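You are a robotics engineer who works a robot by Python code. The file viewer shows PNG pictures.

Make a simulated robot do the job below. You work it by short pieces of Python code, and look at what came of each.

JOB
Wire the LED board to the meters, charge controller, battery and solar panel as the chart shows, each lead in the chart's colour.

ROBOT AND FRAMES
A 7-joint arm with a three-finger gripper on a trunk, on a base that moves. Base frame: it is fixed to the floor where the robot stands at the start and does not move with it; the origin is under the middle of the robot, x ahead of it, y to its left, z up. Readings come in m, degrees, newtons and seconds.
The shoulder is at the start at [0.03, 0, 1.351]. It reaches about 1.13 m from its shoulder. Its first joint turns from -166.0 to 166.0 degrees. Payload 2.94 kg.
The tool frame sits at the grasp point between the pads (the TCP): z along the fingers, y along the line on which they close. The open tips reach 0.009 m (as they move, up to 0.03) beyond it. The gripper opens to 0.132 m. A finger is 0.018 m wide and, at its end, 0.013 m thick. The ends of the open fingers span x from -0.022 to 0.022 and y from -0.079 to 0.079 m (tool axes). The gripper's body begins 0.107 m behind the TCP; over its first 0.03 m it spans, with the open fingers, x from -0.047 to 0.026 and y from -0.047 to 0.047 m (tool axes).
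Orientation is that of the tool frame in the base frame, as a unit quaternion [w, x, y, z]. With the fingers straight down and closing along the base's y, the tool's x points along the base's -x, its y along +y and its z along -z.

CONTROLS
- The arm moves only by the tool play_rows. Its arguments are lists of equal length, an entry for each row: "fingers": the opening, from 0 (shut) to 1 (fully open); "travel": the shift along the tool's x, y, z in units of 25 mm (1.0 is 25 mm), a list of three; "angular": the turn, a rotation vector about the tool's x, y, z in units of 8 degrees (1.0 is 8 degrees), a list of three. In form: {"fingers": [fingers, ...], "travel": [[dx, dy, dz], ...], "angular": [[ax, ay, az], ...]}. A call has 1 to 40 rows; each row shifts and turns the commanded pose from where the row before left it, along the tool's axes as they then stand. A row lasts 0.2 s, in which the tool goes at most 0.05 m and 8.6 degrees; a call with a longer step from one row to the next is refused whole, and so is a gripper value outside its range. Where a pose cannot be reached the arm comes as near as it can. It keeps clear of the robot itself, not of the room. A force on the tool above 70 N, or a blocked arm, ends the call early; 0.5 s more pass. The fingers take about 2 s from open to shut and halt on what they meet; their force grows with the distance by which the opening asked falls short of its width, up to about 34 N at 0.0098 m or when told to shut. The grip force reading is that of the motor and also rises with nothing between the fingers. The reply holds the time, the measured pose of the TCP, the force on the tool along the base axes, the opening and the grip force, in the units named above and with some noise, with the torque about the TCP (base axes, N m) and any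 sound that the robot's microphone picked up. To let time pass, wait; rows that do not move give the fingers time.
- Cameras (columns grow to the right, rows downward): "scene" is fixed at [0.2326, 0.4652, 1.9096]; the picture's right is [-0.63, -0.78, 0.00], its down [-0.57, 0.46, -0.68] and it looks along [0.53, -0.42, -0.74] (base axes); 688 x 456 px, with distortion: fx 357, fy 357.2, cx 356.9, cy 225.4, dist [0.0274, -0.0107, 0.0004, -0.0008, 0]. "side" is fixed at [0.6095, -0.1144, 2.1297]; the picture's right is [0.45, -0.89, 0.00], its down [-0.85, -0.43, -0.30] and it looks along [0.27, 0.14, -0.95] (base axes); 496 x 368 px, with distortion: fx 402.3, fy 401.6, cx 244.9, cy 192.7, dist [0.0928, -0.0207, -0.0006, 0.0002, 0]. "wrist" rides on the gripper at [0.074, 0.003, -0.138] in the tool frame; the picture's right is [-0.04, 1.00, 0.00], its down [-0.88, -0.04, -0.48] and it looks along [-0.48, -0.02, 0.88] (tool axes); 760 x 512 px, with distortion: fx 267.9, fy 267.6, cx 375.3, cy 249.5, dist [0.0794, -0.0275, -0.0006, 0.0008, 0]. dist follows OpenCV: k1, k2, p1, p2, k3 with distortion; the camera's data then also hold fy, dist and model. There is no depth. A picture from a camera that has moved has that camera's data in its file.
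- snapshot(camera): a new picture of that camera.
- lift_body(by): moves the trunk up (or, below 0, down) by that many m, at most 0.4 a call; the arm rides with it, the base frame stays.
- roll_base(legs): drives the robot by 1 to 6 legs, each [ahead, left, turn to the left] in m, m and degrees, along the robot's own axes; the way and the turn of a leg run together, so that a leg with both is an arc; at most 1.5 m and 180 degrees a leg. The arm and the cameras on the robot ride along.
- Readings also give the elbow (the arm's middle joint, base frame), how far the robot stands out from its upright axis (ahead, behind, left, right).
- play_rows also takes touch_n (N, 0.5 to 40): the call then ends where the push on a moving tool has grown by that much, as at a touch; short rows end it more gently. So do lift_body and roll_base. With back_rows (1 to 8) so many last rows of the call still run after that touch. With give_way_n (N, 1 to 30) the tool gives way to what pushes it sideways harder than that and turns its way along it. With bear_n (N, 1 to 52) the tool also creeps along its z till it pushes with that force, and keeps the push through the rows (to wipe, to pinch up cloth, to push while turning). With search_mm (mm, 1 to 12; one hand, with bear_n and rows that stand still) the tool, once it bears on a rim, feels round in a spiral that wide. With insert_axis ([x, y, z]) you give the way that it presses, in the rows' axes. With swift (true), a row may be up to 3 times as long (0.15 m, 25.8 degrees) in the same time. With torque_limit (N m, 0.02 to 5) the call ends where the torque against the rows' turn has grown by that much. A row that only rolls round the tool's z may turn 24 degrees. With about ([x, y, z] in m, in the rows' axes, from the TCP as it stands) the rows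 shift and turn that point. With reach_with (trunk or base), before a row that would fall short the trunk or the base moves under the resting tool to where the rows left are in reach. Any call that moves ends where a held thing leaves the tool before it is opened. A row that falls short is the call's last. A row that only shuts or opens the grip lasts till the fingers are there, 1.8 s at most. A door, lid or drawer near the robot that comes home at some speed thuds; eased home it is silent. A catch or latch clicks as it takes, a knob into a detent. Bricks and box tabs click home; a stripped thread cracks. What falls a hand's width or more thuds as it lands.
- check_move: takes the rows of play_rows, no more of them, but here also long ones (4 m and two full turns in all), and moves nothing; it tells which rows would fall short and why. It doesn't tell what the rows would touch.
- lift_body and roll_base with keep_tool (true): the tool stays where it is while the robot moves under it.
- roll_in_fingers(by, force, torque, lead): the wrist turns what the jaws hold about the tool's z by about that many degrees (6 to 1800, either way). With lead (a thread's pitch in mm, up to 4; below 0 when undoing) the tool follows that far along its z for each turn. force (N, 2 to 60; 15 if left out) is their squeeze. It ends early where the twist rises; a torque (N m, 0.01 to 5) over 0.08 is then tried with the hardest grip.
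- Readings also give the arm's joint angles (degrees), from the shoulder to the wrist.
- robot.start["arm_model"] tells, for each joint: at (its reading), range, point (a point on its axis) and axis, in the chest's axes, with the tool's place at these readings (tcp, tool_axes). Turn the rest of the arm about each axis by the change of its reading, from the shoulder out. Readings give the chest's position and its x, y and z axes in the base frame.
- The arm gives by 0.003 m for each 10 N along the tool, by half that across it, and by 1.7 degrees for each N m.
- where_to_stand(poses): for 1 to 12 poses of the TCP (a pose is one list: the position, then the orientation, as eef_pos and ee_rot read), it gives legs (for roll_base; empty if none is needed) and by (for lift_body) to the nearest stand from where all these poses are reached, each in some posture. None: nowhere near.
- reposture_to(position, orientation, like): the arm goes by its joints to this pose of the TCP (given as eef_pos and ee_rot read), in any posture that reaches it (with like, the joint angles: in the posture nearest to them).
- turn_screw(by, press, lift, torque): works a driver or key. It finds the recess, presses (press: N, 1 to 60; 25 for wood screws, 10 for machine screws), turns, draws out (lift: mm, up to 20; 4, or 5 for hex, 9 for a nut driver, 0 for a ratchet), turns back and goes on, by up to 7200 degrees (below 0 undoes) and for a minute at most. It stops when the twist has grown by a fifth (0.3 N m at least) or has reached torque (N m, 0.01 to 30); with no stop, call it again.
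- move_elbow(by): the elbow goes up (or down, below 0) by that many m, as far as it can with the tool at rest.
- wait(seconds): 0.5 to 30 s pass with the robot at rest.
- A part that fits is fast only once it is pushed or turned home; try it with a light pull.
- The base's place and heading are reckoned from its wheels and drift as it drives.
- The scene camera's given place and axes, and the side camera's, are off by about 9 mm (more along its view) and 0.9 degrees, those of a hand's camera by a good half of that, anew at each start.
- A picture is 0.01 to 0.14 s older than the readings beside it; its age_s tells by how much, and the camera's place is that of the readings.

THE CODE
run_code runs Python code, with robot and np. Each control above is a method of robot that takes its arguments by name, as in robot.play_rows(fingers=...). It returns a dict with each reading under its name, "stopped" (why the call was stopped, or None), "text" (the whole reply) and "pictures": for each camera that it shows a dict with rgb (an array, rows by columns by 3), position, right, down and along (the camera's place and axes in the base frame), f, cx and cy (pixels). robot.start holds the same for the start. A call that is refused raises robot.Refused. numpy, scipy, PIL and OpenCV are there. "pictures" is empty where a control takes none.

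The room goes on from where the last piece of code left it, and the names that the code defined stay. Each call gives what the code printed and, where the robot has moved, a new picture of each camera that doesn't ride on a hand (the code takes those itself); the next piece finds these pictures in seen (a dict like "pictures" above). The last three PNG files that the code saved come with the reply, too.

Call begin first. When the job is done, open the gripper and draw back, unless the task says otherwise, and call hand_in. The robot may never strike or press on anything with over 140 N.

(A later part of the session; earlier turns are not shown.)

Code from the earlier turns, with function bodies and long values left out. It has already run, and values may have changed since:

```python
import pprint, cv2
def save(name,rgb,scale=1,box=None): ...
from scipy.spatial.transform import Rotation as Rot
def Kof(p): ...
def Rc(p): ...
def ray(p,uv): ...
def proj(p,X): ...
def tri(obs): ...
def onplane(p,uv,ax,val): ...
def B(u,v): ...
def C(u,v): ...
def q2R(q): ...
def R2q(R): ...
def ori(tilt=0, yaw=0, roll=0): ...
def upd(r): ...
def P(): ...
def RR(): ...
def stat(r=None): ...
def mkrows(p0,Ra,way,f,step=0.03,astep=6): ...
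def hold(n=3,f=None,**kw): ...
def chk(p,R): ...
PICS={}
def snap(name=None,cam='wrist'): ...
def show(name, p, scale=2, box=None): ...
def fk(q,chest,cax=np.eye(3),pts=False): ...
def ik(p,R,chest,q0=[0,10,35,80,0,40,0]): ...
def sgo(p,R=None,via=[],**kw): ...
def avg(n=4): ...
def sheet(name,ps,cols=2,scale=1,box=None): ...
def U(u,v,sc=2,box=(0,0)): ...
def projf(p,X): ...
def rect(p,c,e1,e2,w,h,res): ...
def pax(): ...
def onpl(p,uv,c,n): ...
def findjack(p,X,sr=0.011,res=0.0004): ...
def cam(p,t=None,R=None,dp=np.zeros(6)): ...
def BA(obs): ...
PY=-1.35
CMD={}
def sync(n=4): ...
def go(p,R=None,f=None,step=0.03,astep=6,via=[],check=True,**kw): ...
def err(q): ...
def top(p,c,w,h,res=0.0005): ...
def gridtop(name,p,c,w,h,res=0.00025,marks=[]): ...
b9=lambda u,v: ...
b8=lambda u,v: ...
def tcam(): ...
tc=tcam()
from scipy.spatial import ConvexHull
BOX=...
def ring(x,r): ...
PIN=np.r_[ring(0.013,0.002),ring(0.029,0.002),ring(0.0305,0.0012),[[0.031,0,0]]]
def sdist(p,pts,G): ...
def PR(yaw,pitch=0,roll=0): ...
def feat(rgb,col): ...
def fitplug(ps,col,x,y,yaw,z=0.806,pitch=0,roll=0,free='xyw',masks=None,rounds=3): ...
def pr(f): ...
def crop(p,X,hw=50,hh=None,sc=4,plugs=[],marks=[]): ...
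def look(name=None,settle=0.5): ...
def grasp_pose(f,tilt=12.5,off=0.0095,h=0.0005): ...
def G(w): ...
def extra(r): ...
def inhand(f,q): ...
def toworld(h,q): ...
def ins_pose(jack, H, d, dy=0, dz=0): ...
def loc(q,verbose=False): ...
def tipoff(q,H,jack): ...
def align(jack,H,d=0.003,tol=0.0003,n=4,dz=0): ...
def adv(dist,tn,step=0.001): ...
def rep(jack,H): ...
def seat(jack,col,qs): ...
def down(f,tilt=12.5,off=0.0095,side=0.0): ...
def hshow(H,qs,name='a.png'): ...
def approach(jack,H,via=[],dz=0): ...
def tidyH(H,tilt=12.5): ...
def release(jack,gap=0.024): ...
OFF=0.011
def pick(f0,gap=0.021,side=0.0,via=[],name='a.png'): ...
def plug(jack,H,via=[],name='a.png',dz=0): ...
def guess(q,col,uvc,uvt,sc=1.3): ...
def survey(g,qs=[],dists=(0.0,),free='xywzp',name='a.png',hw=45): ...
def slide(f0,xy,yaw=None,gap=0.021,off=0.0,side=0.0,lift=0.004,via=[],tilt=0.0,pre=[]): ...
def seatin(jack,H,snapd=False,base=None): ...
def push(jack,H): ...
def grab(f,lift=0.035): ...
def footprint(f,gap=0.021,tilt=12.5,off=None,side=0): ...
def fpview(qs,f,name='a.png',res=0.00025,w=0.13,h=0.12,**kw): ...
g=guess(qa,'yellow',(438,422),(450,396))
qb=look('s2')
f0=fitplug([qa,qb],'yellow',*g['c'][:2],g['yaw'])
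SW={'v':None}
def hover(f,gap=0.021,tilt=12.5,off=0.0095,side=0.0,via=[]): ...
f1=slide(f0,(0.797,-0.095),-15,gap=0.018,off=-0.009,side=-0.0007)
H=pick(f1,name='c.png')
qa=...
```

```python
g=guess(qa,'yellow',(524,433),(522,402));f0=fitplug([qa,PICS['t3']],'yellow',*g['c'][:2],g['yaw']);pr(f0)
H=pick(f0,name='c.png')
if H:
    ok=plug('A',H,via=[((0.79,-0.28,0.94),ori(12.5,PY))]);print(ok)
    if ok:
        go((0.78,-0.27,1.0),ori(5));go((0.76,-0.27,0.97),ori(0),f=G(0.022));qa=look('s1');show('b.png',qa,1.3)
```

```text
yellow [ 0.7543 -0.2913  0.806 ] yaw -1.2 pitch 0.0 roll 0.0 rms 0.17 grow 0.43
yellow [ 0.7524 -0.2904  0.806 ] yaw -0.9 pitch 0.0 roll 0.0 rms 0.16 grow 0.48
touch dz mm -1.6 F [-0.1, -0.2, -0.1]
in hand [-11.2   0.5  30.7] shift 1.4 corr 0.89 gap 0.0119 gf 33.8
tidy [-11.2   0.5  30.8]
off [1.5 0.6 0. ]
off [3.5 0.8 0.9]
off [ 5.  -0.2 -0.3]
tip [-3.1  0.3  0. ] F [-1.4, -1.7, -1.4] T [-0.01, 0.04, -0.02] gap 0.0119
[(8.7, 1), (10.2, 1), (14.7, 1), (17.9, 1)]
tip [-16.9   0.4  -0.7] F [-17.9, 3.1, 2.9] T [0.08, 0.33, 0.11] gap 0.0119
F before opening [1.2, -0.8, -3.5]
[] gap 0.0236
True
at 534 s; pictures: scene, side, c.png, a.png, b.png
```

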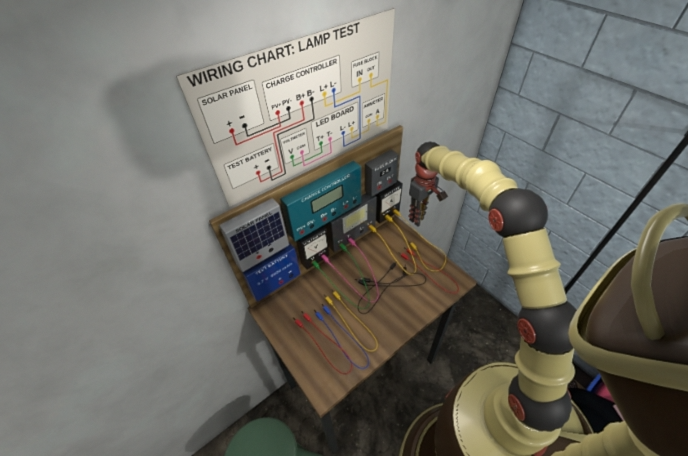

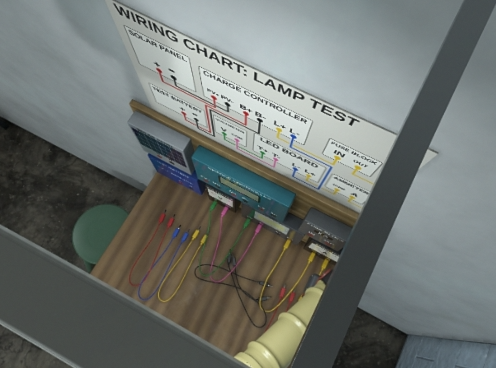

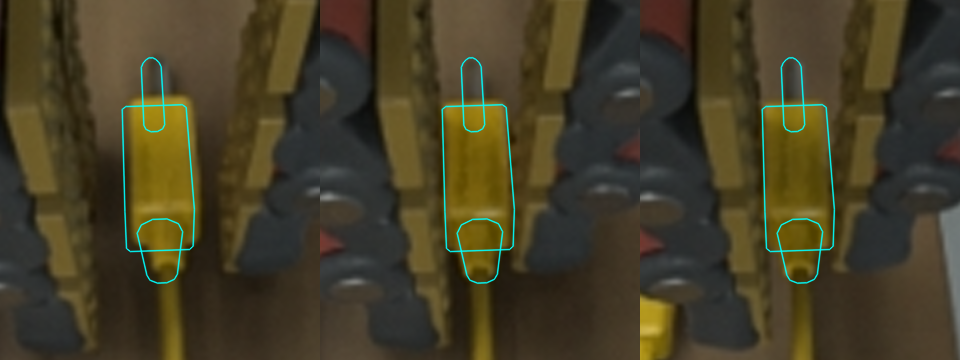

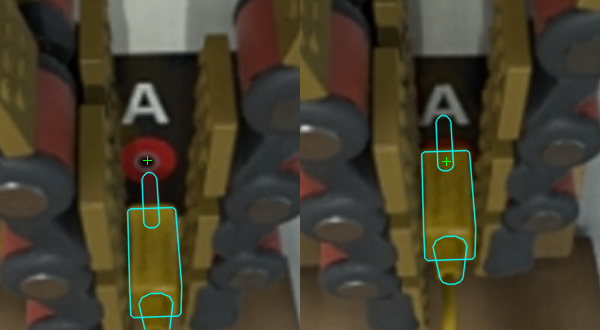

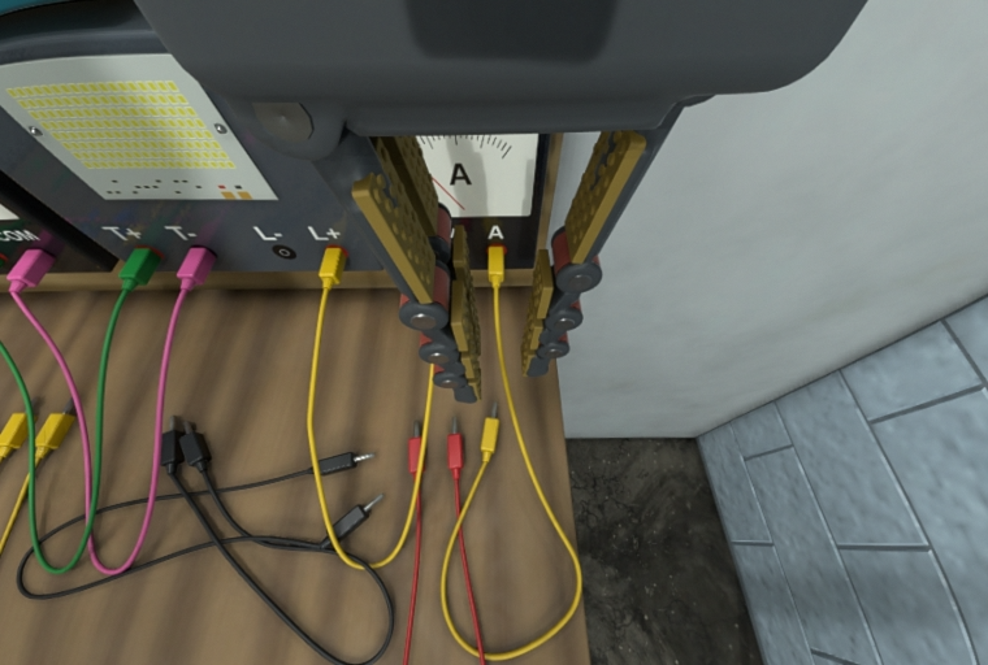

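```python
print(err(qa))
def resync(q):
    e=q['P']-CMD['p'];a=np.degrees(Rot.from_matrix(q['R']@CMD['R'].T).magnitude())
    if np.linalg.norm(e)>0.002: CMD['p']=CMD['p']+e*0.8
    if a>0.6: CMD['R']=q['R'].copy()
resync(qa)
g=guess(qa,'yellow',(490,435),(495,405));f0=fitplug([qa],'yellow',*g['c'][:2],g['yaw']);pr(f0)
go((0.75,-0.26,0.91),ori(-5));qb=look('s2');print(err(qb))
fpview([qa,qb],f0)
show('b.png',qb,2,(230,200,530,512))
```

```text
(array([ 1.2,  1.7, -0.4]), array([ 0.32, -0.17, -0.11]))
yellow [ 0.7547 -0.2575  0.806 ] yaw -11.6 pitch 0.0 roll 0.0 rms 0.13 grow 0.79
(array([-0.4, -0.7, -0. ]), array([ 0.4 , -0.43, -0.31]))
at 535 s; pictures: scene, side, a.png, b.png
```

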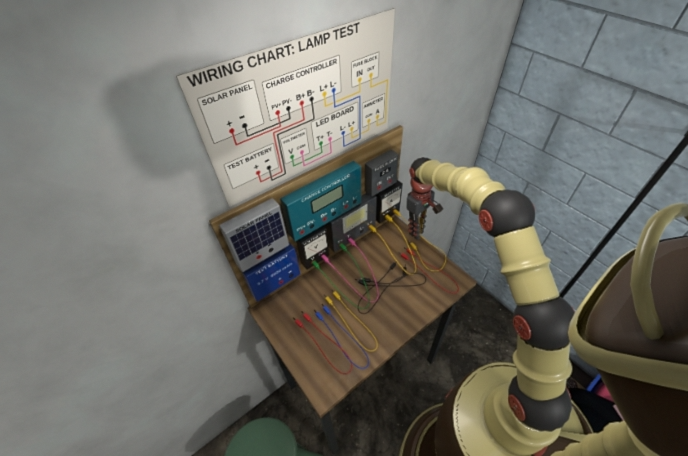

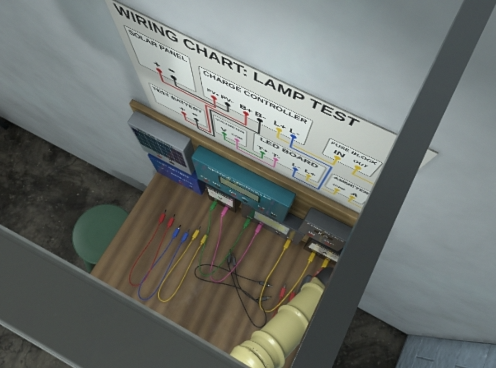

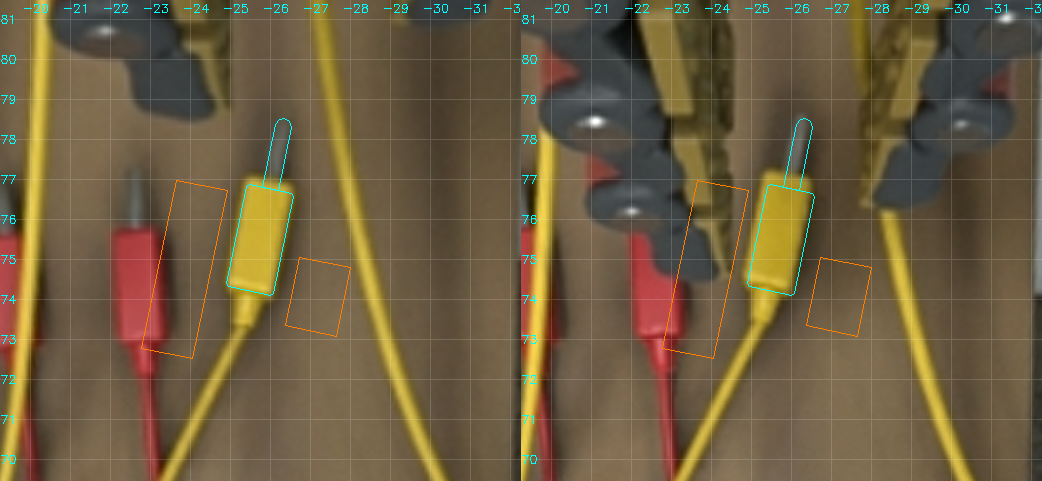

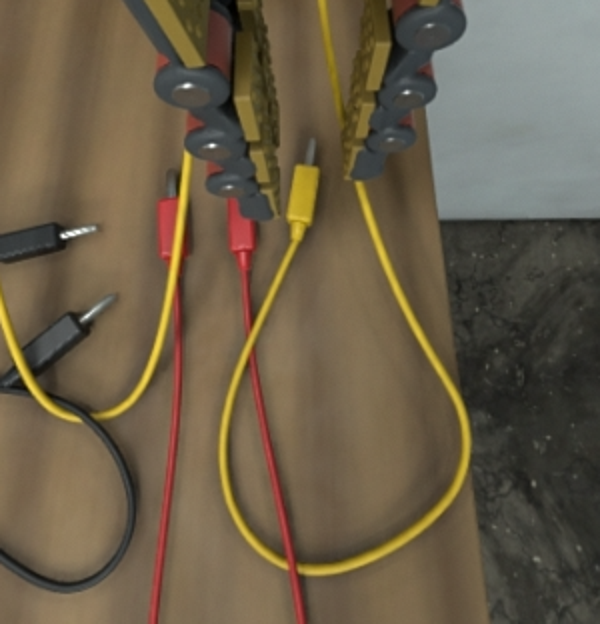

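```python
resync(qb)
SW['v']=(0,0.012)
f1=slide(f0,(0.800,-0.246),-3,gap=0.018,off=-0.008,side=0)
if f1: fpview([PICS['sl']],f1);show('b.png',PICS['sl'],2,(200,180,560,460))
```

```text
yellow [ 0.7561 -0.2549  0.806 ] yaw -8.8 pitch 0.0 roll 0.0 rms 0.21 grow 0.44
touch dz mm 7.5 F [0.2, -0.5, 0.6]
at 547 s; pictures: scene, side, a.png
```

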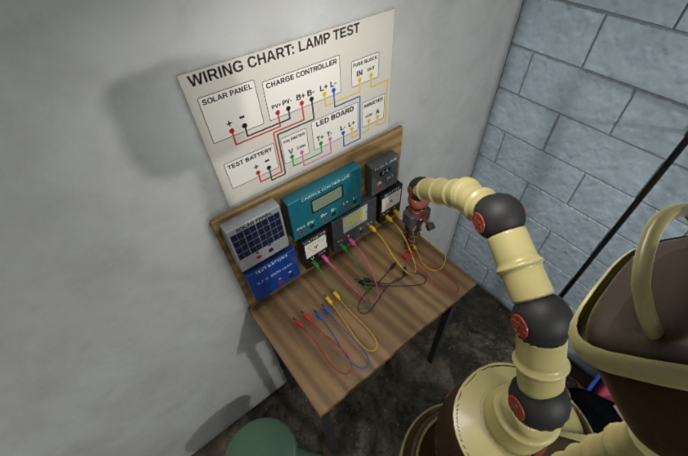

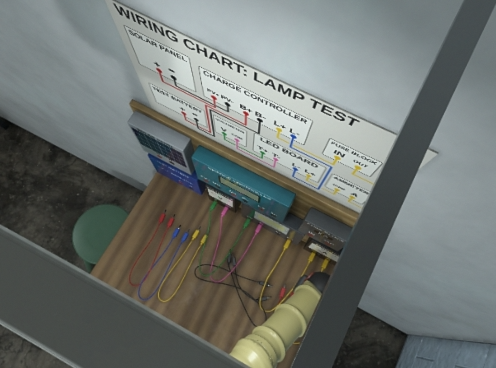

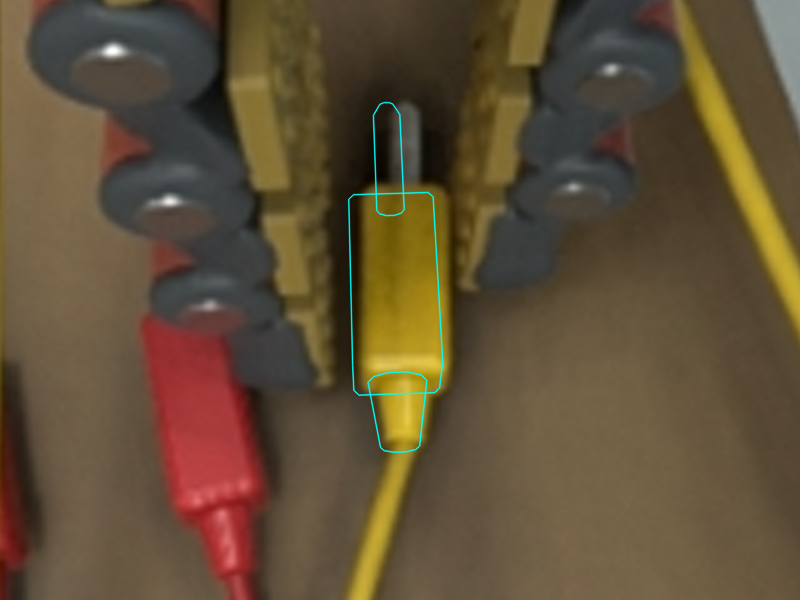

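```python
import itertools
def fmask(q):
    m=np.ones((512,760),np.uint8)
    if 'gap' not in q or q['gap']>0.07: return m>0
    g=q['gap']/2
    for xs,ys in [((-0.022,0.022),(g-0.0005,g+0.016)),((-0.009,0.009),(-g+0.0012,-g-0.016))]:
        pts=np.array(list(itertools.product(xs,ys,(-0.05,0.030))))
        uv=projf(tc,pts);cv2.fillConvexPoly(m,np.round(uv[ConvexHull(uv).vertices]).astype(np.int32),0)
    return m>0
_fit=fitplug
def fitplug(ps,*a,**k):
    k.setdefault('masks',[fmask(p) for p in ps]);return _fit(ps,*a,**k)
_feat=feat
def feat(rgb,col):
    if col!='yellow': return _feat(rgb,col)
    f=rgb.astype(np.float32);r,g,b=f[...,0],f[...,1],f[...,2]
    return np.sqrt(np.maximum(g+0.3*r-1.7*b,0)+4)
for k in ['s1','s2','h','d']: pr(fitplug([PICS[k]],'yellow',*f0['c'][:2],f0['yaw']))
f=fitplug([PICS[k] for k in ['s1','s2','h','d']],'yellow',*f0['c'][:2],f0['yaw']);pr(f)
save('a.png',np.hstack([crop(PICS[k],f['c'],40,45,4,plugs=[f]) for k in ['s1','h','d']]))
```

```text
yellow [ 0.7549 -0.2573  0.806 ] yaw -11.4 pitch 0.0 roll 0.0 rms 0.08 grow 0.35
yellow [ 0.7559 -0.2565  0.806 ] yaw -11.7 pitch 0.0 roll 0.0 rms 0.08 grow 0.26
yellow [ 0.7557 -0.2557  0.806 ] yaw -11.3 pitch 0.0 roll 0.0 rms 0.10 grow 0.17
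yellow [ 0.7562 -0.2566  0.806 ] yaw -11.8 pitch 0.0 roll 0.0 rms 0.10 grow 0.25
yellow [ 0.7559 -0.2563  0.806 ] yaw -11.7 pitch 0.0 roll 0.0 rms 0.13 grow 0.23
at 547 s; pictures: a.png
```

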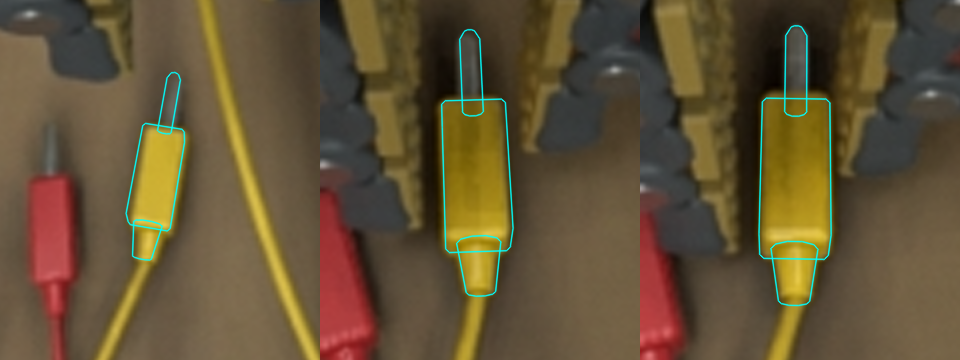

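```python
go(CMD['p']+[0,-0.002,0.0005],step=0.002);hold(1,f=G(0.0145));hold(1)
go(CMD['p']-[0,0,0.004],step=0.001,touch_n=3);hold(1,f=G(0.007));hold(2);stat()
z0=CMD['p'][2];c0=CMD['p'].copy()
go(c0+[0,0,0.003]);go(c0+[0.015,0,0.003],step=0.005,touch_n=5);go(c0+[0.046,0.009,0.003],ori(0,-3),step=0.006,touch_n=5);go(c0+[0.046,0.009,0.0003],step=0.002,touch_n=4)
hold(1,f=G(0.02));hold(2);go(CMD['p']+[0,0,0.035],step=0.008);q=look('sl')
f1=fitplug([q],'yellow',0.802,-0.247,-4);pr(f1);fpview([q],f1);show('b.png',q,2,(200,180,560,460))
```

```text
t 551.2 p [0.7644, -0.26, 0.8335] yaw/roll/tilt [-8.7 -0.1 -0.2] F [-0.3, -0.3, -1.2] T [0.0, -0.02, 0.01] gap 0.0119 gf 15.5 q [22.6, 27.8, 27.0, 72.9, -0.3, 52.2, -14.0]
yellow [ 0.803  -0.2475  0.806 ] yaw -3.8 pitch 0.0 roll 0.0 rms 0.08 grow 0.27
at 559 s; pictures: scene, side, a.png, b.png
```

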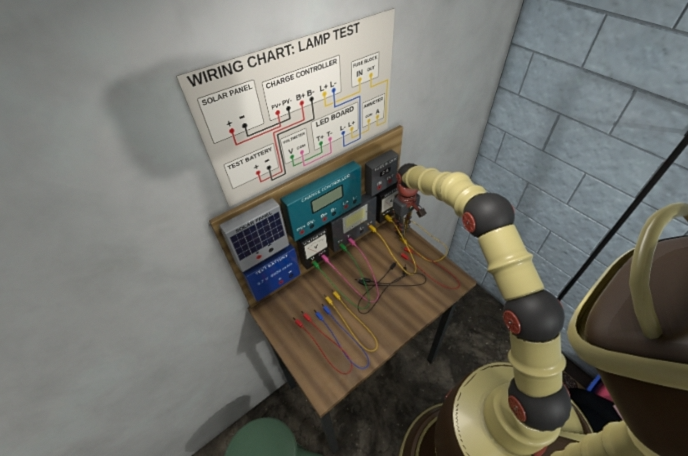

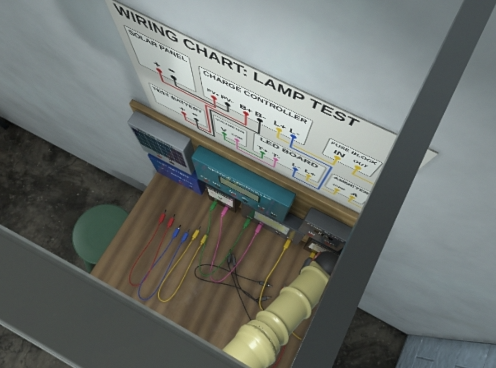

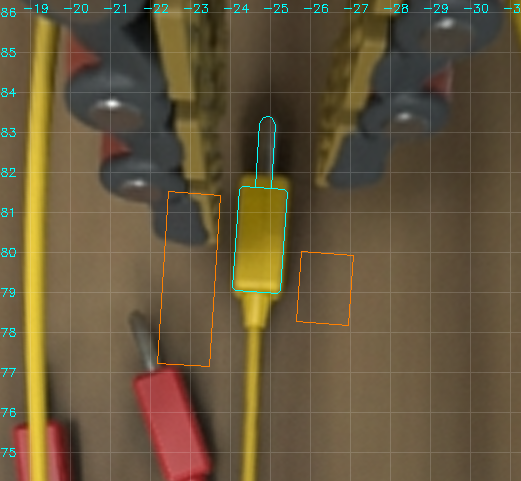

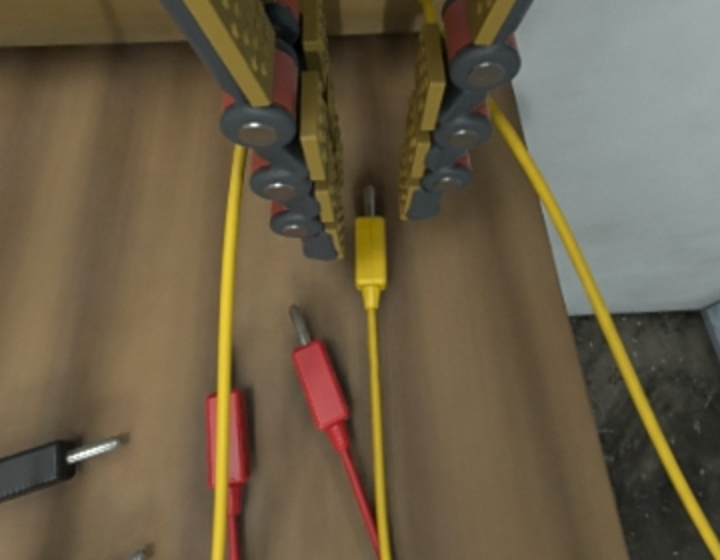

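```python
def hover(f,gap=0.021,tilt=12.5,off=0.0095,side=0.0,via=[]):
    gp,gR=grasp_pose(f,tilt,off);lat=PR(f['yaw'])[:,1]*side;sw=SW['v'];SW['v']=None
    if sw is None:
        go(gp+lat+[0,0,0.07],gR,f=G(gap),via=via);go(gp+lat+[0,0,0.026],step=0.008,touch_n=4)
    elif isinstance(sw,str):
        go(gp+lat+[0,0,0.024],gR,f=G(gap),step=0.006,astep=3,touch_n=4)
    else:
        sw=np.array([*sw,0])
        go(gp+lat+sw+[0,0,0.10],gR,f=G(gap),via=via);go(gp+lat+sw+[0,0,0.02],step=0.008,touch_n=4);go(gp+lat+[0,0,0.02],step=0.005,touch_n=4)
    q=look('h');resync(q)
    f2=fitplug([q],f['col'],*f['c'][:2],f['yaw']);pr(f2)
    return f2,q
SW['v']='direct'
H=pick(f1,gap=0.019,name='c.png')
if H:
    go((0.79,-0.24,0.97),ori(12.5,PY),step=0.005,touch_n=4);qa=look();show('b.png',qa,1.3);stat()
```

```text
yellow [ 0.8026 -0.2472  0.806 ] yaw -3.6 pitch 0.0 roll 0.0 rms 0.08 grow 0.15
touch dz mm -1.4 F [0.3, 0.2, 1.0]
in hand [-10.8   0.5  30.5] shift 0.6 corr 0.96 gap 0.0121 gf 34.2
tidy [-10.9   0.5  30.6]
t 577.7 p [0.7918, -0.242, 0.9696] yaw/roll/tilt [-1.9  0.3 12.4] F [-0.5, 0.0, 1.4] T [-0.03, 0.01, -0.04] gap 0.0121 gf 33.7 q [22.3, 16.5, 24.6, 76.4, 6.1, 51.0, -23.9]
at 578 s; pictures: scene, side, c.png, b.png
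```

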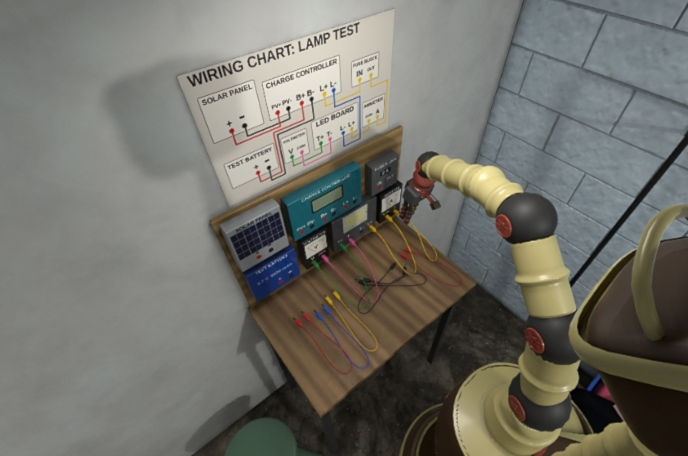

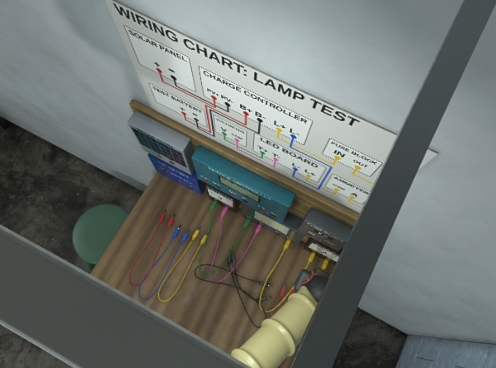

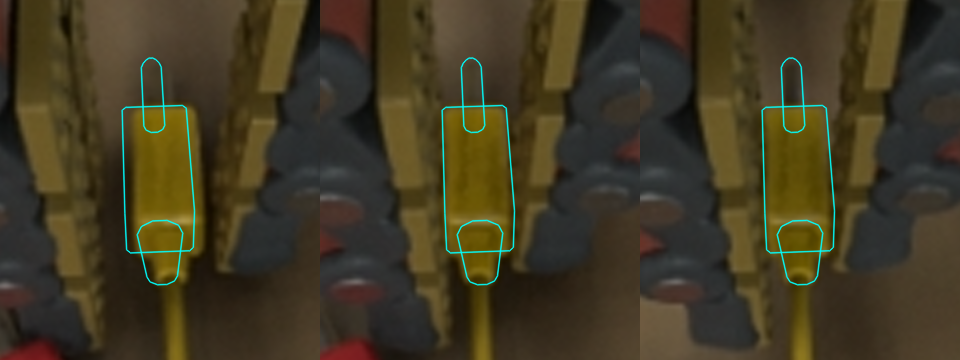

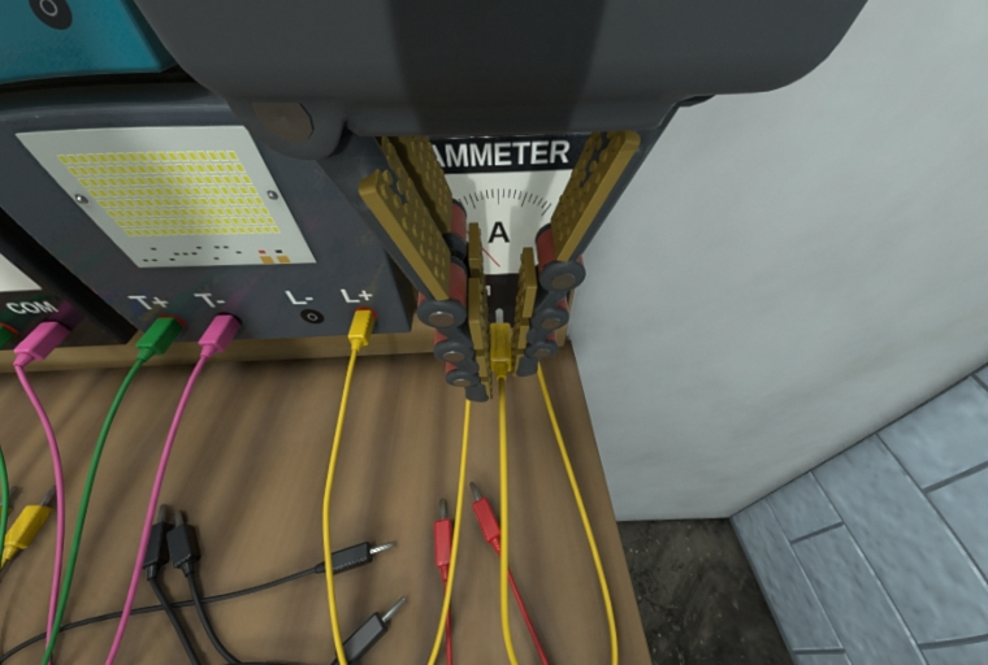

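```python
ok=plug('OUT',H,via=[((0.80,-0.235,1.06),None)]);print(ok)
if ok:
    go((0.74,-0.20,1.14),ori(0));go((0.70,-0.14,1.0),ori(0),f=G(0.022));qa=look('s1');resync(qa);show('b.png',qa,1.3)
```

```text
off [ 3.7 -1.6 -0.1]
off [ 3.4  0.2 -0.2]
tip [-4.6  0.3 -0.2] F [-1.0, -0.7, -0.5] T [-0.03, 0.03, -0.07] gap 0.0121
[(7.4, 0), (8.3, 1), (9.0, 1), (15.4, 1)]
tip [-18.1  -0.2  -0.3] F [-15.2, -0.5, 0.5] T [-0.01, 0.34, 0.01] gap 0.0121
F before opening [-4.1, -0.5, -2.2]
[] gap 0.0237
True
at 611 s; pictures: scene, side, a.png, b.png
```

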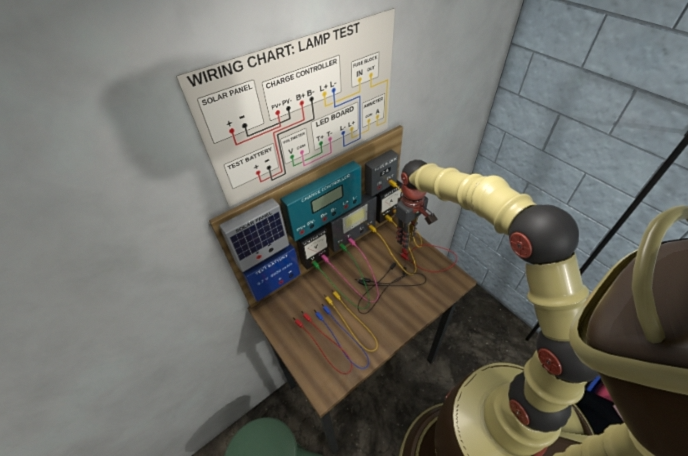

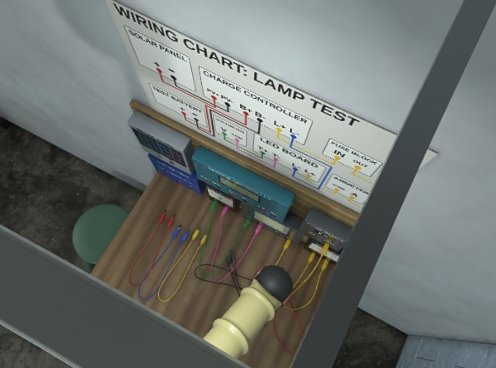

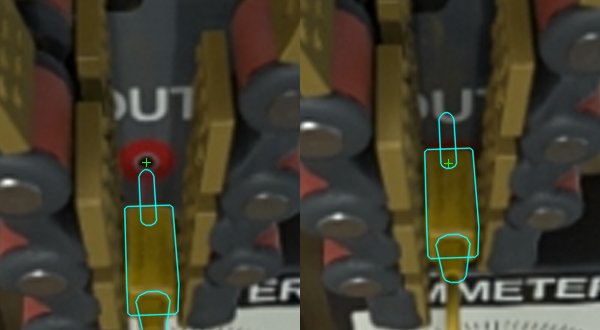

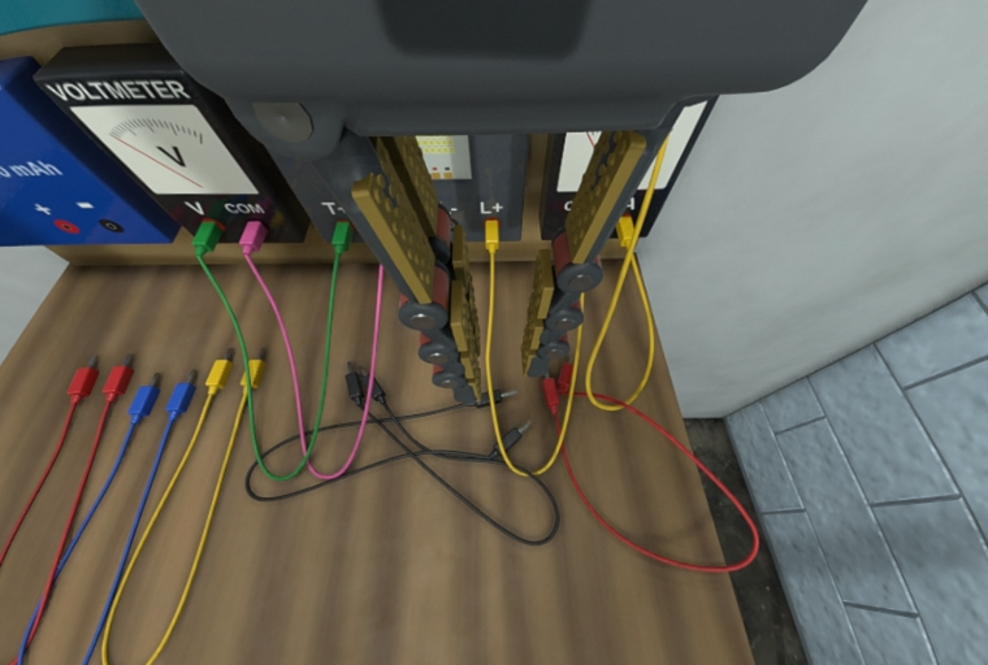

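```python
go((0.70,-0.29,0.97),ori(-5));qb=look('s2')
go((0.68,-0.20,0.92),ori(10));qc=look('s3')
show('a.png',qb,2.5,(100,150,560,480));show('b.png',qc,2.5,(200,150,660,480))
```

```text
at 615 s; pictures: scene, side, a.png, b.png
```

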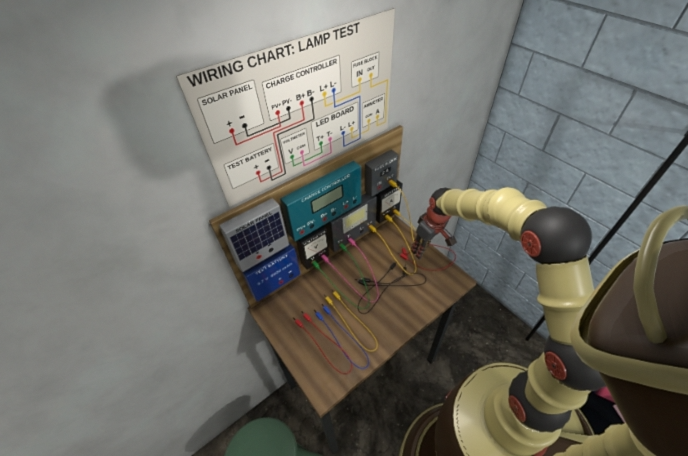

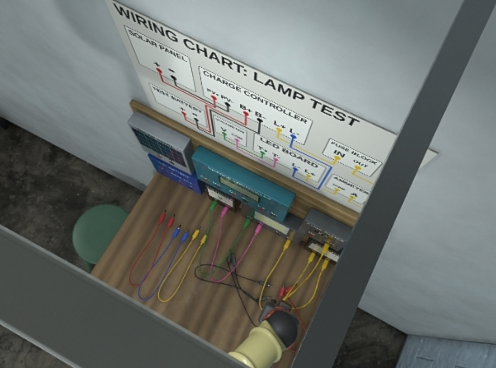

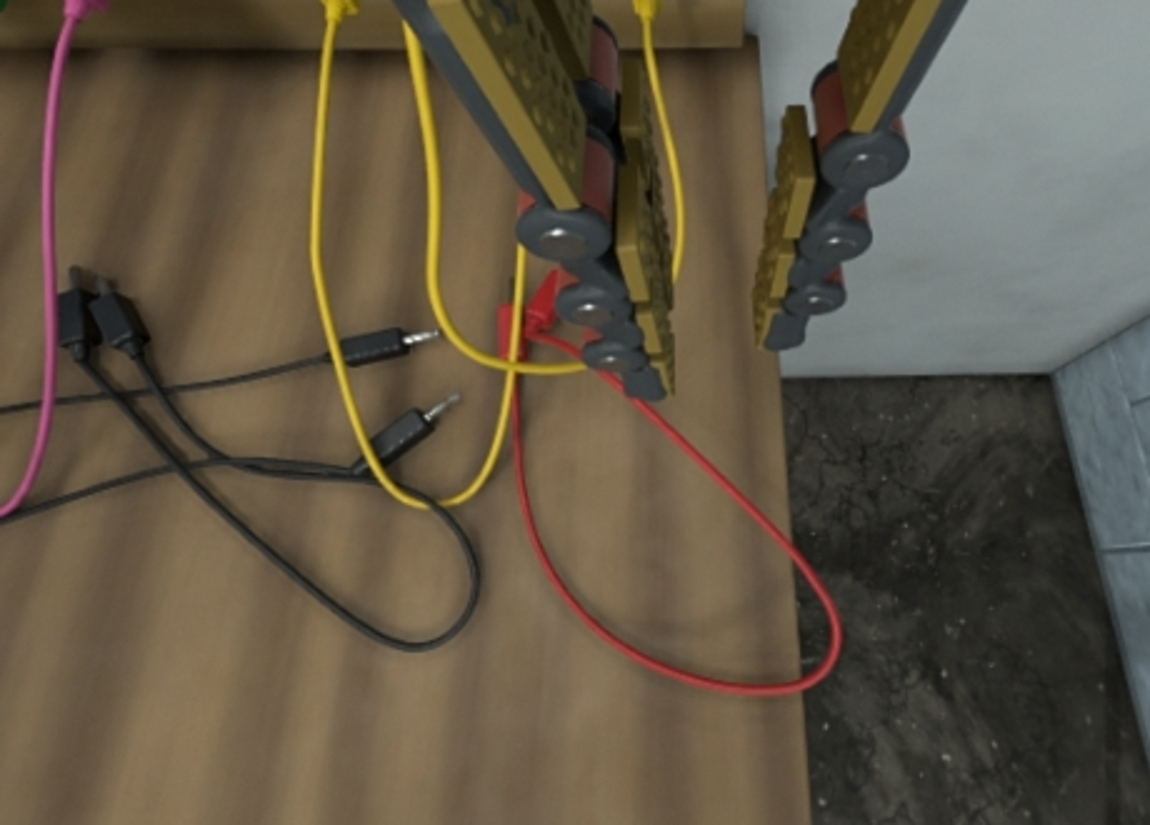

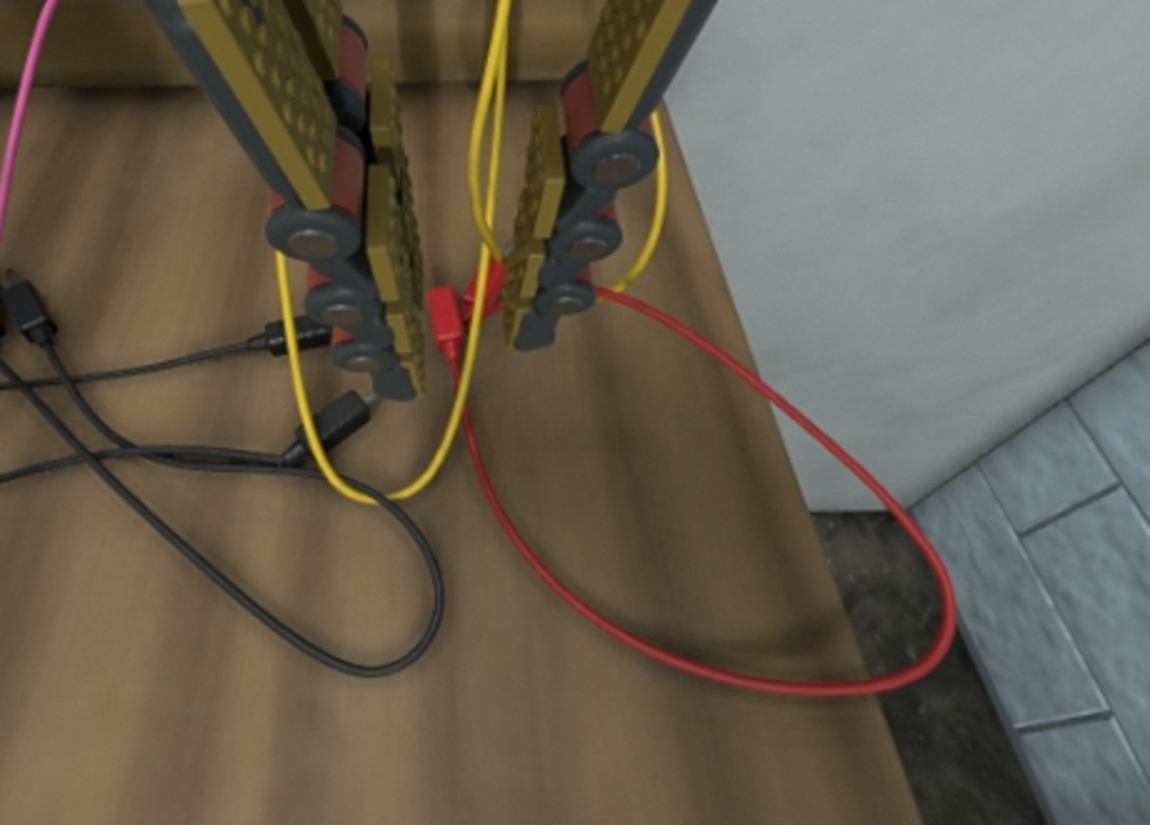

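```python
def cable3d(q,uv,qs,col,zr=(0.80,1.1)):
    o,d=ray(q,uv);zs=np.arange(zr[0],min(zr[1],o[2]-0.06),0.0005);X=o+d*((zs-o[2])/d[2])[:,None];S=np.zeros(len(zs))
    for p in qs:
        F=cv2.GaussianBlur(feat(p['rgb'],col),(0,0),0.8);F=(F-np.median(F))/(np.percentile(F,99.7)-np.median(F));u=projf(p,X).astype(np.float32)
        S+=np.clip(cv2.remap(F,u[None,:,0],u[None,:,1],cv2.INTER_LINEAR)[0],0,1.2)
    i=S.argmax();return X[i],round(S[i]/len(qs),2)
for uv in [(620,296),(700,340),(780,400),(860,470),(920,530),(950,610),(850,689),(700,676),(560,590),(485,470)]:
    print('red',cable3d(qc,U(*uv,2.5,(200,150)),[qa,qb],'red',(0.80,0.9)))
for uv in [(430,150),(432,270),(460,345),(540,369),(680,200)]:
    print('yel',cable3d(qb,U(*uv,2.5,(100,150)),[qa,qc],'yellow'))
for uv in [(488,240),(478,330),(460,400),(420,482),(280,270),(300,400)]:
    print('yel2',cable3d(qc,U(*uv,2.5,(200,150)),[qa,qb],'yellow',(0.8,0.9)))
print(tri([(qb,U(545,305,2.5,(100,150))),(qc,U(484,290,2.5,(200,150)))]))
```

```text
red (array([ 0.7012, -0.2485,  0.8745]), np.float64(0.92))
red (array([ 0.6825, -0.2683,  0.876 ]), np.float64(0.87))
red (array([ 0.6646, -0.2876,  0.8705]), np.float64(0.69))
red (array([ 0.6467, -0.3062,  0.862 ]), np.float64(0.67))
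red (array([ 0.6323, -0.3191,  0.855 ]), np.float64(0.57))
red (array([ 0.6166, -0.3292,  0.836 ]), np.float64(0.95))
red (array([ 0.598 , -0.2903,  0.844 ]), np.float64(0.71))
red (array([ 0.605 , -0.2606,  0.8215]), np.float64(0.68))
red (array([ 0.6306, -0.2253,  0.814 ]), np.float64(0.61))
red (array([ 0.6734, -0.2045,  0.8085]), np.float64(0.62))
yel (array([ 0.7419, -0.2128,  0.9605]), np.float64(1.03))
yel (array([ 0.7208, -0.204 ,  0.929 ]), np.float64(0.99))
yel (array([ 0.705 , -0.2058,  0.9045]), np.float64(0.96))
yel (array([ 0.6837, -0.2416,  0.944 ]), np.float64(0.61))
yel (array([ 0.7738, -0.2783,  0.8755]), np.float64(0.87))
yel2 (array([ 0.7435, -0.2098,  0.857 ]), np.float64(0.91))
yel2 (array([ 0.7175, -0.2045,  0.835 ]), np.float64(0.97))
yel2 (array([ 0.6955, -0.1965,  0.8215]), np.float64(0.89))
yel2 (array([ 0.6714, -0.1805,  0.8055]), np.float64(0.83))
yel2 (array([ 0.7368, -0.1315,  0.8525]), np.float64(0.8))
yel2 (array([ 0.6983, -0.137 ,  0.8225]), np.float64(0.8))
(array([ 0.756 , -0.2098,  0.8103]), array([0.0002, 0.0002]))
at 615 s; pictures: none, as the robot has not moved
```

```python
go((0.62,0.19,0.93),ori(-10),via=[((0.64,-0.15,1.0),None)],f=G(0.11));qa=look('s1');resync(qa)
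show('a.png',qa,3,(200,120,560,460))
```

```text
at 619 s; pictures: scene, side, a.png
```

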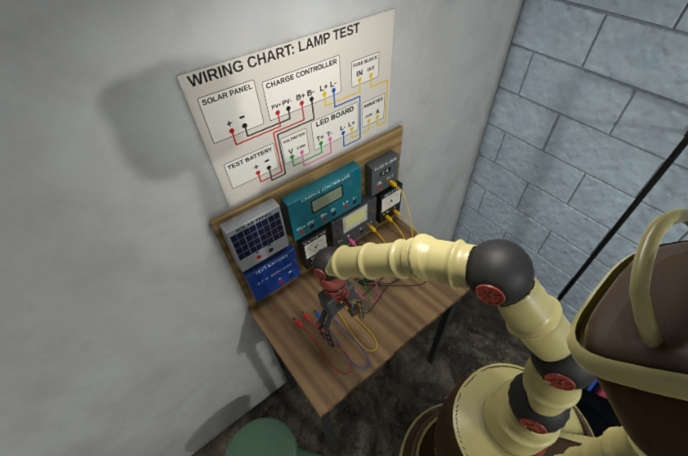

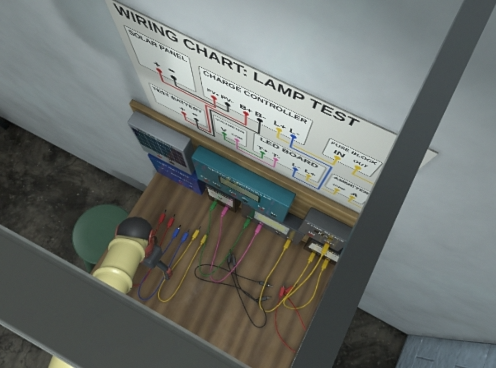

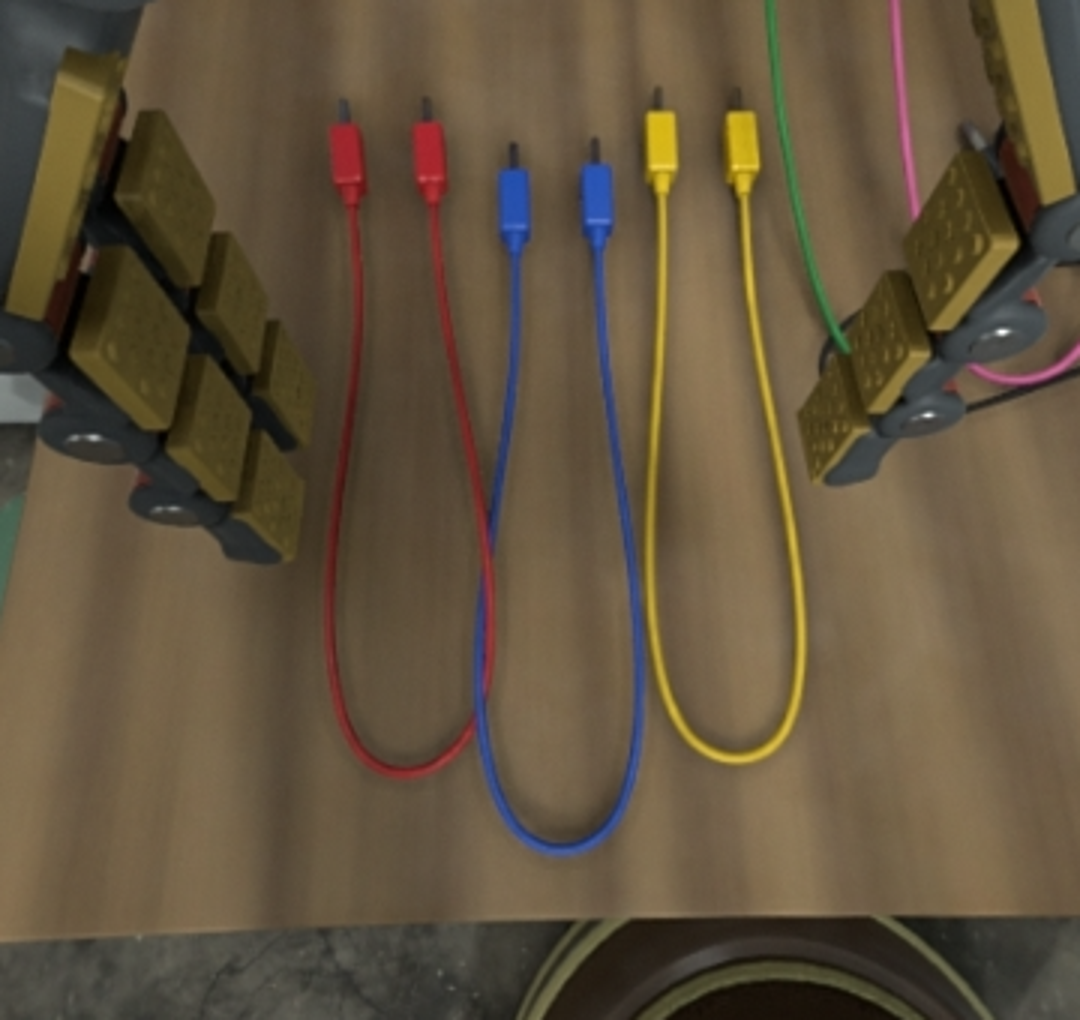

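```python
rL=fitplug([qa,PICS['c2']],'red',0.779,0.270,4);rR=fitplug([qa,PICS['c2']],'red',0.779,0.238,3);bL=fitplug([qa,PICS['c2']],'blue',0.7565,0.203,0);bR=fitplug([qa,PICS['c2']],'blue',0.7575,0.170,0)
for f in (rL,rR,bL,bR):pr(f)
rL=slide(rL,(0.775,0.335),12)
if rL: rR=slide(rR,(0.775,0.298),14)
go(CMD['p']+[-0.06,-0.04,0.05],ori(-5));qa=look('s1');show('b.png',qa,2,(200,150,560,512))
```

```text
red [0.7798 0.2703 0.806 ] yaw 5.8 pitch 0.0 roll 0.0 rms 0.11 grow -0.02
red [0.7799 0.2373 0.806 ] yaw 3.3 pitch 0.0 roll 0.0 rms 0.11 grow 0.03
blue [0.7567 0.2033 0.806 ] yaw -1.0 pitch 0.0 roll 0.0 rms 0.11 grow 0.04
blue [0.7579 0.1701 0.806 ] yaw -1.9 pitch 0.0 roll 0.0 rms 0.11 grow 0.05
red [0.7794 0.2706 0.806 ] yaw 5.8 pitch 0.0 roll 0.0 rms 0.11 grow 0.04
touch dz mm -0.9 F [-1.3, 0.0, 2.0]
gap 0.0117
red [0.7742 0.3338 0.806 ] yaw 15.3 pitch 0.0 roll 0.0 rms 0.09 grow -0.02
red [0.78   0.2369 0.806 ] yaw 3.3 pitch 0.0 roll 0.0 rms 0.11 grow 0.08
touch dz mm -1.2 F [-0.4, -0.5, -0.4]
gap 0.0119
red [0.7774 0.2981 0.806 ] yaw 16.1 pitch 0.0 roll 0.0 rms 0.10 grow 0.11
at 660 s; pictures: scene, side, b.png
```

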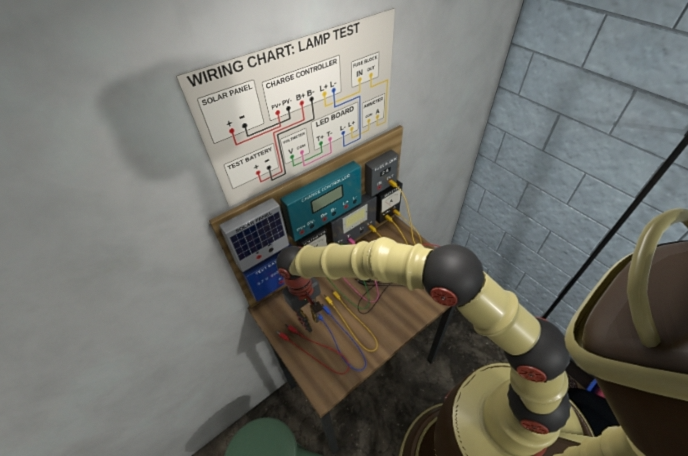

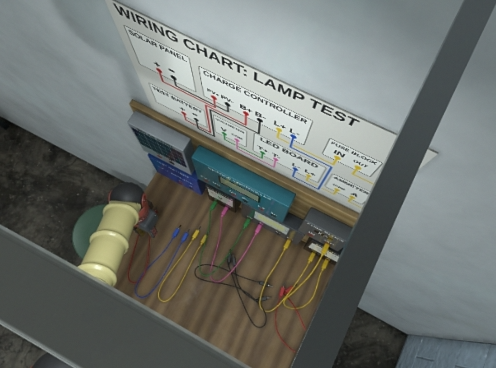

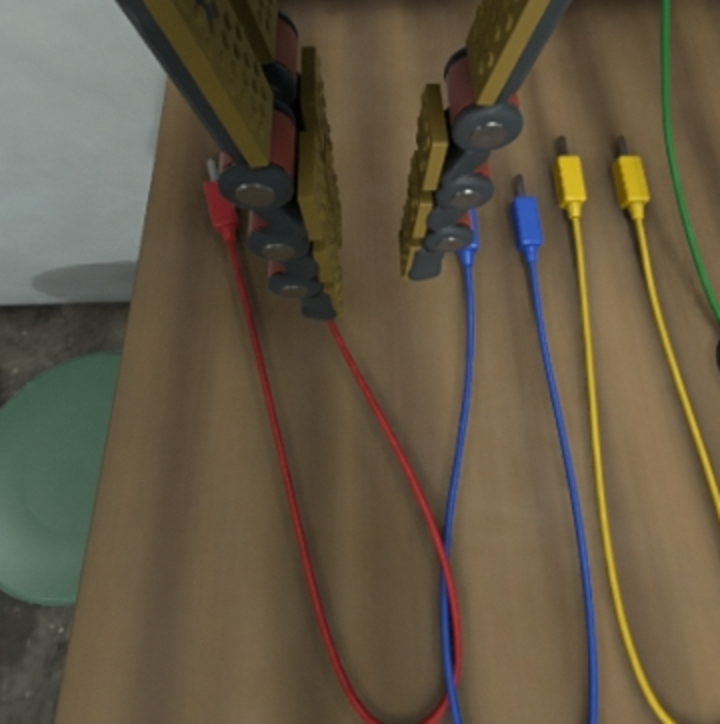

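```python
resync(qa)
bL=slide(bL,(0.745,0.255),14)
if bL: rR=slide(rR,(0.79,0.208),-2,lift=0.035)
go((0.66,0.22,0.94),ori(-10),f=G(0.11),via=[(CMD['p']+[0,0,0.05],None)]);qa=look('s1');show('b.png',qa,2.5,(220,120,540,440))
```

```text
blue [0.757  0.2033 0.806 ] yaw -1.7 pitch 0.0 roll 0.0 rms 0.08 grow 0.14
touch dz mm -0.8 F [0.0, -0.1, 1.2]
gap 0.012
blue [0.7466 0.256  0.806 ] yaw 14.8 pitch 0.0 roll 0.0 rms 0.08 grow 0.19
red [0.777  0.2982 0.806 ] yaw 16.9 pitch 0.0 roll 0.0 rms 0.13 grow 0.19
touch dz mm -2.0 F [0.2, -0.5, 0.9]
gap 0.012
red [0.7891 0.2106 0.806 ] yaw -1.7 pitch 0.0 roll 0.0 rms 0.10 grow 0.05
at 704 s; pictures: scene, side, b.png
```

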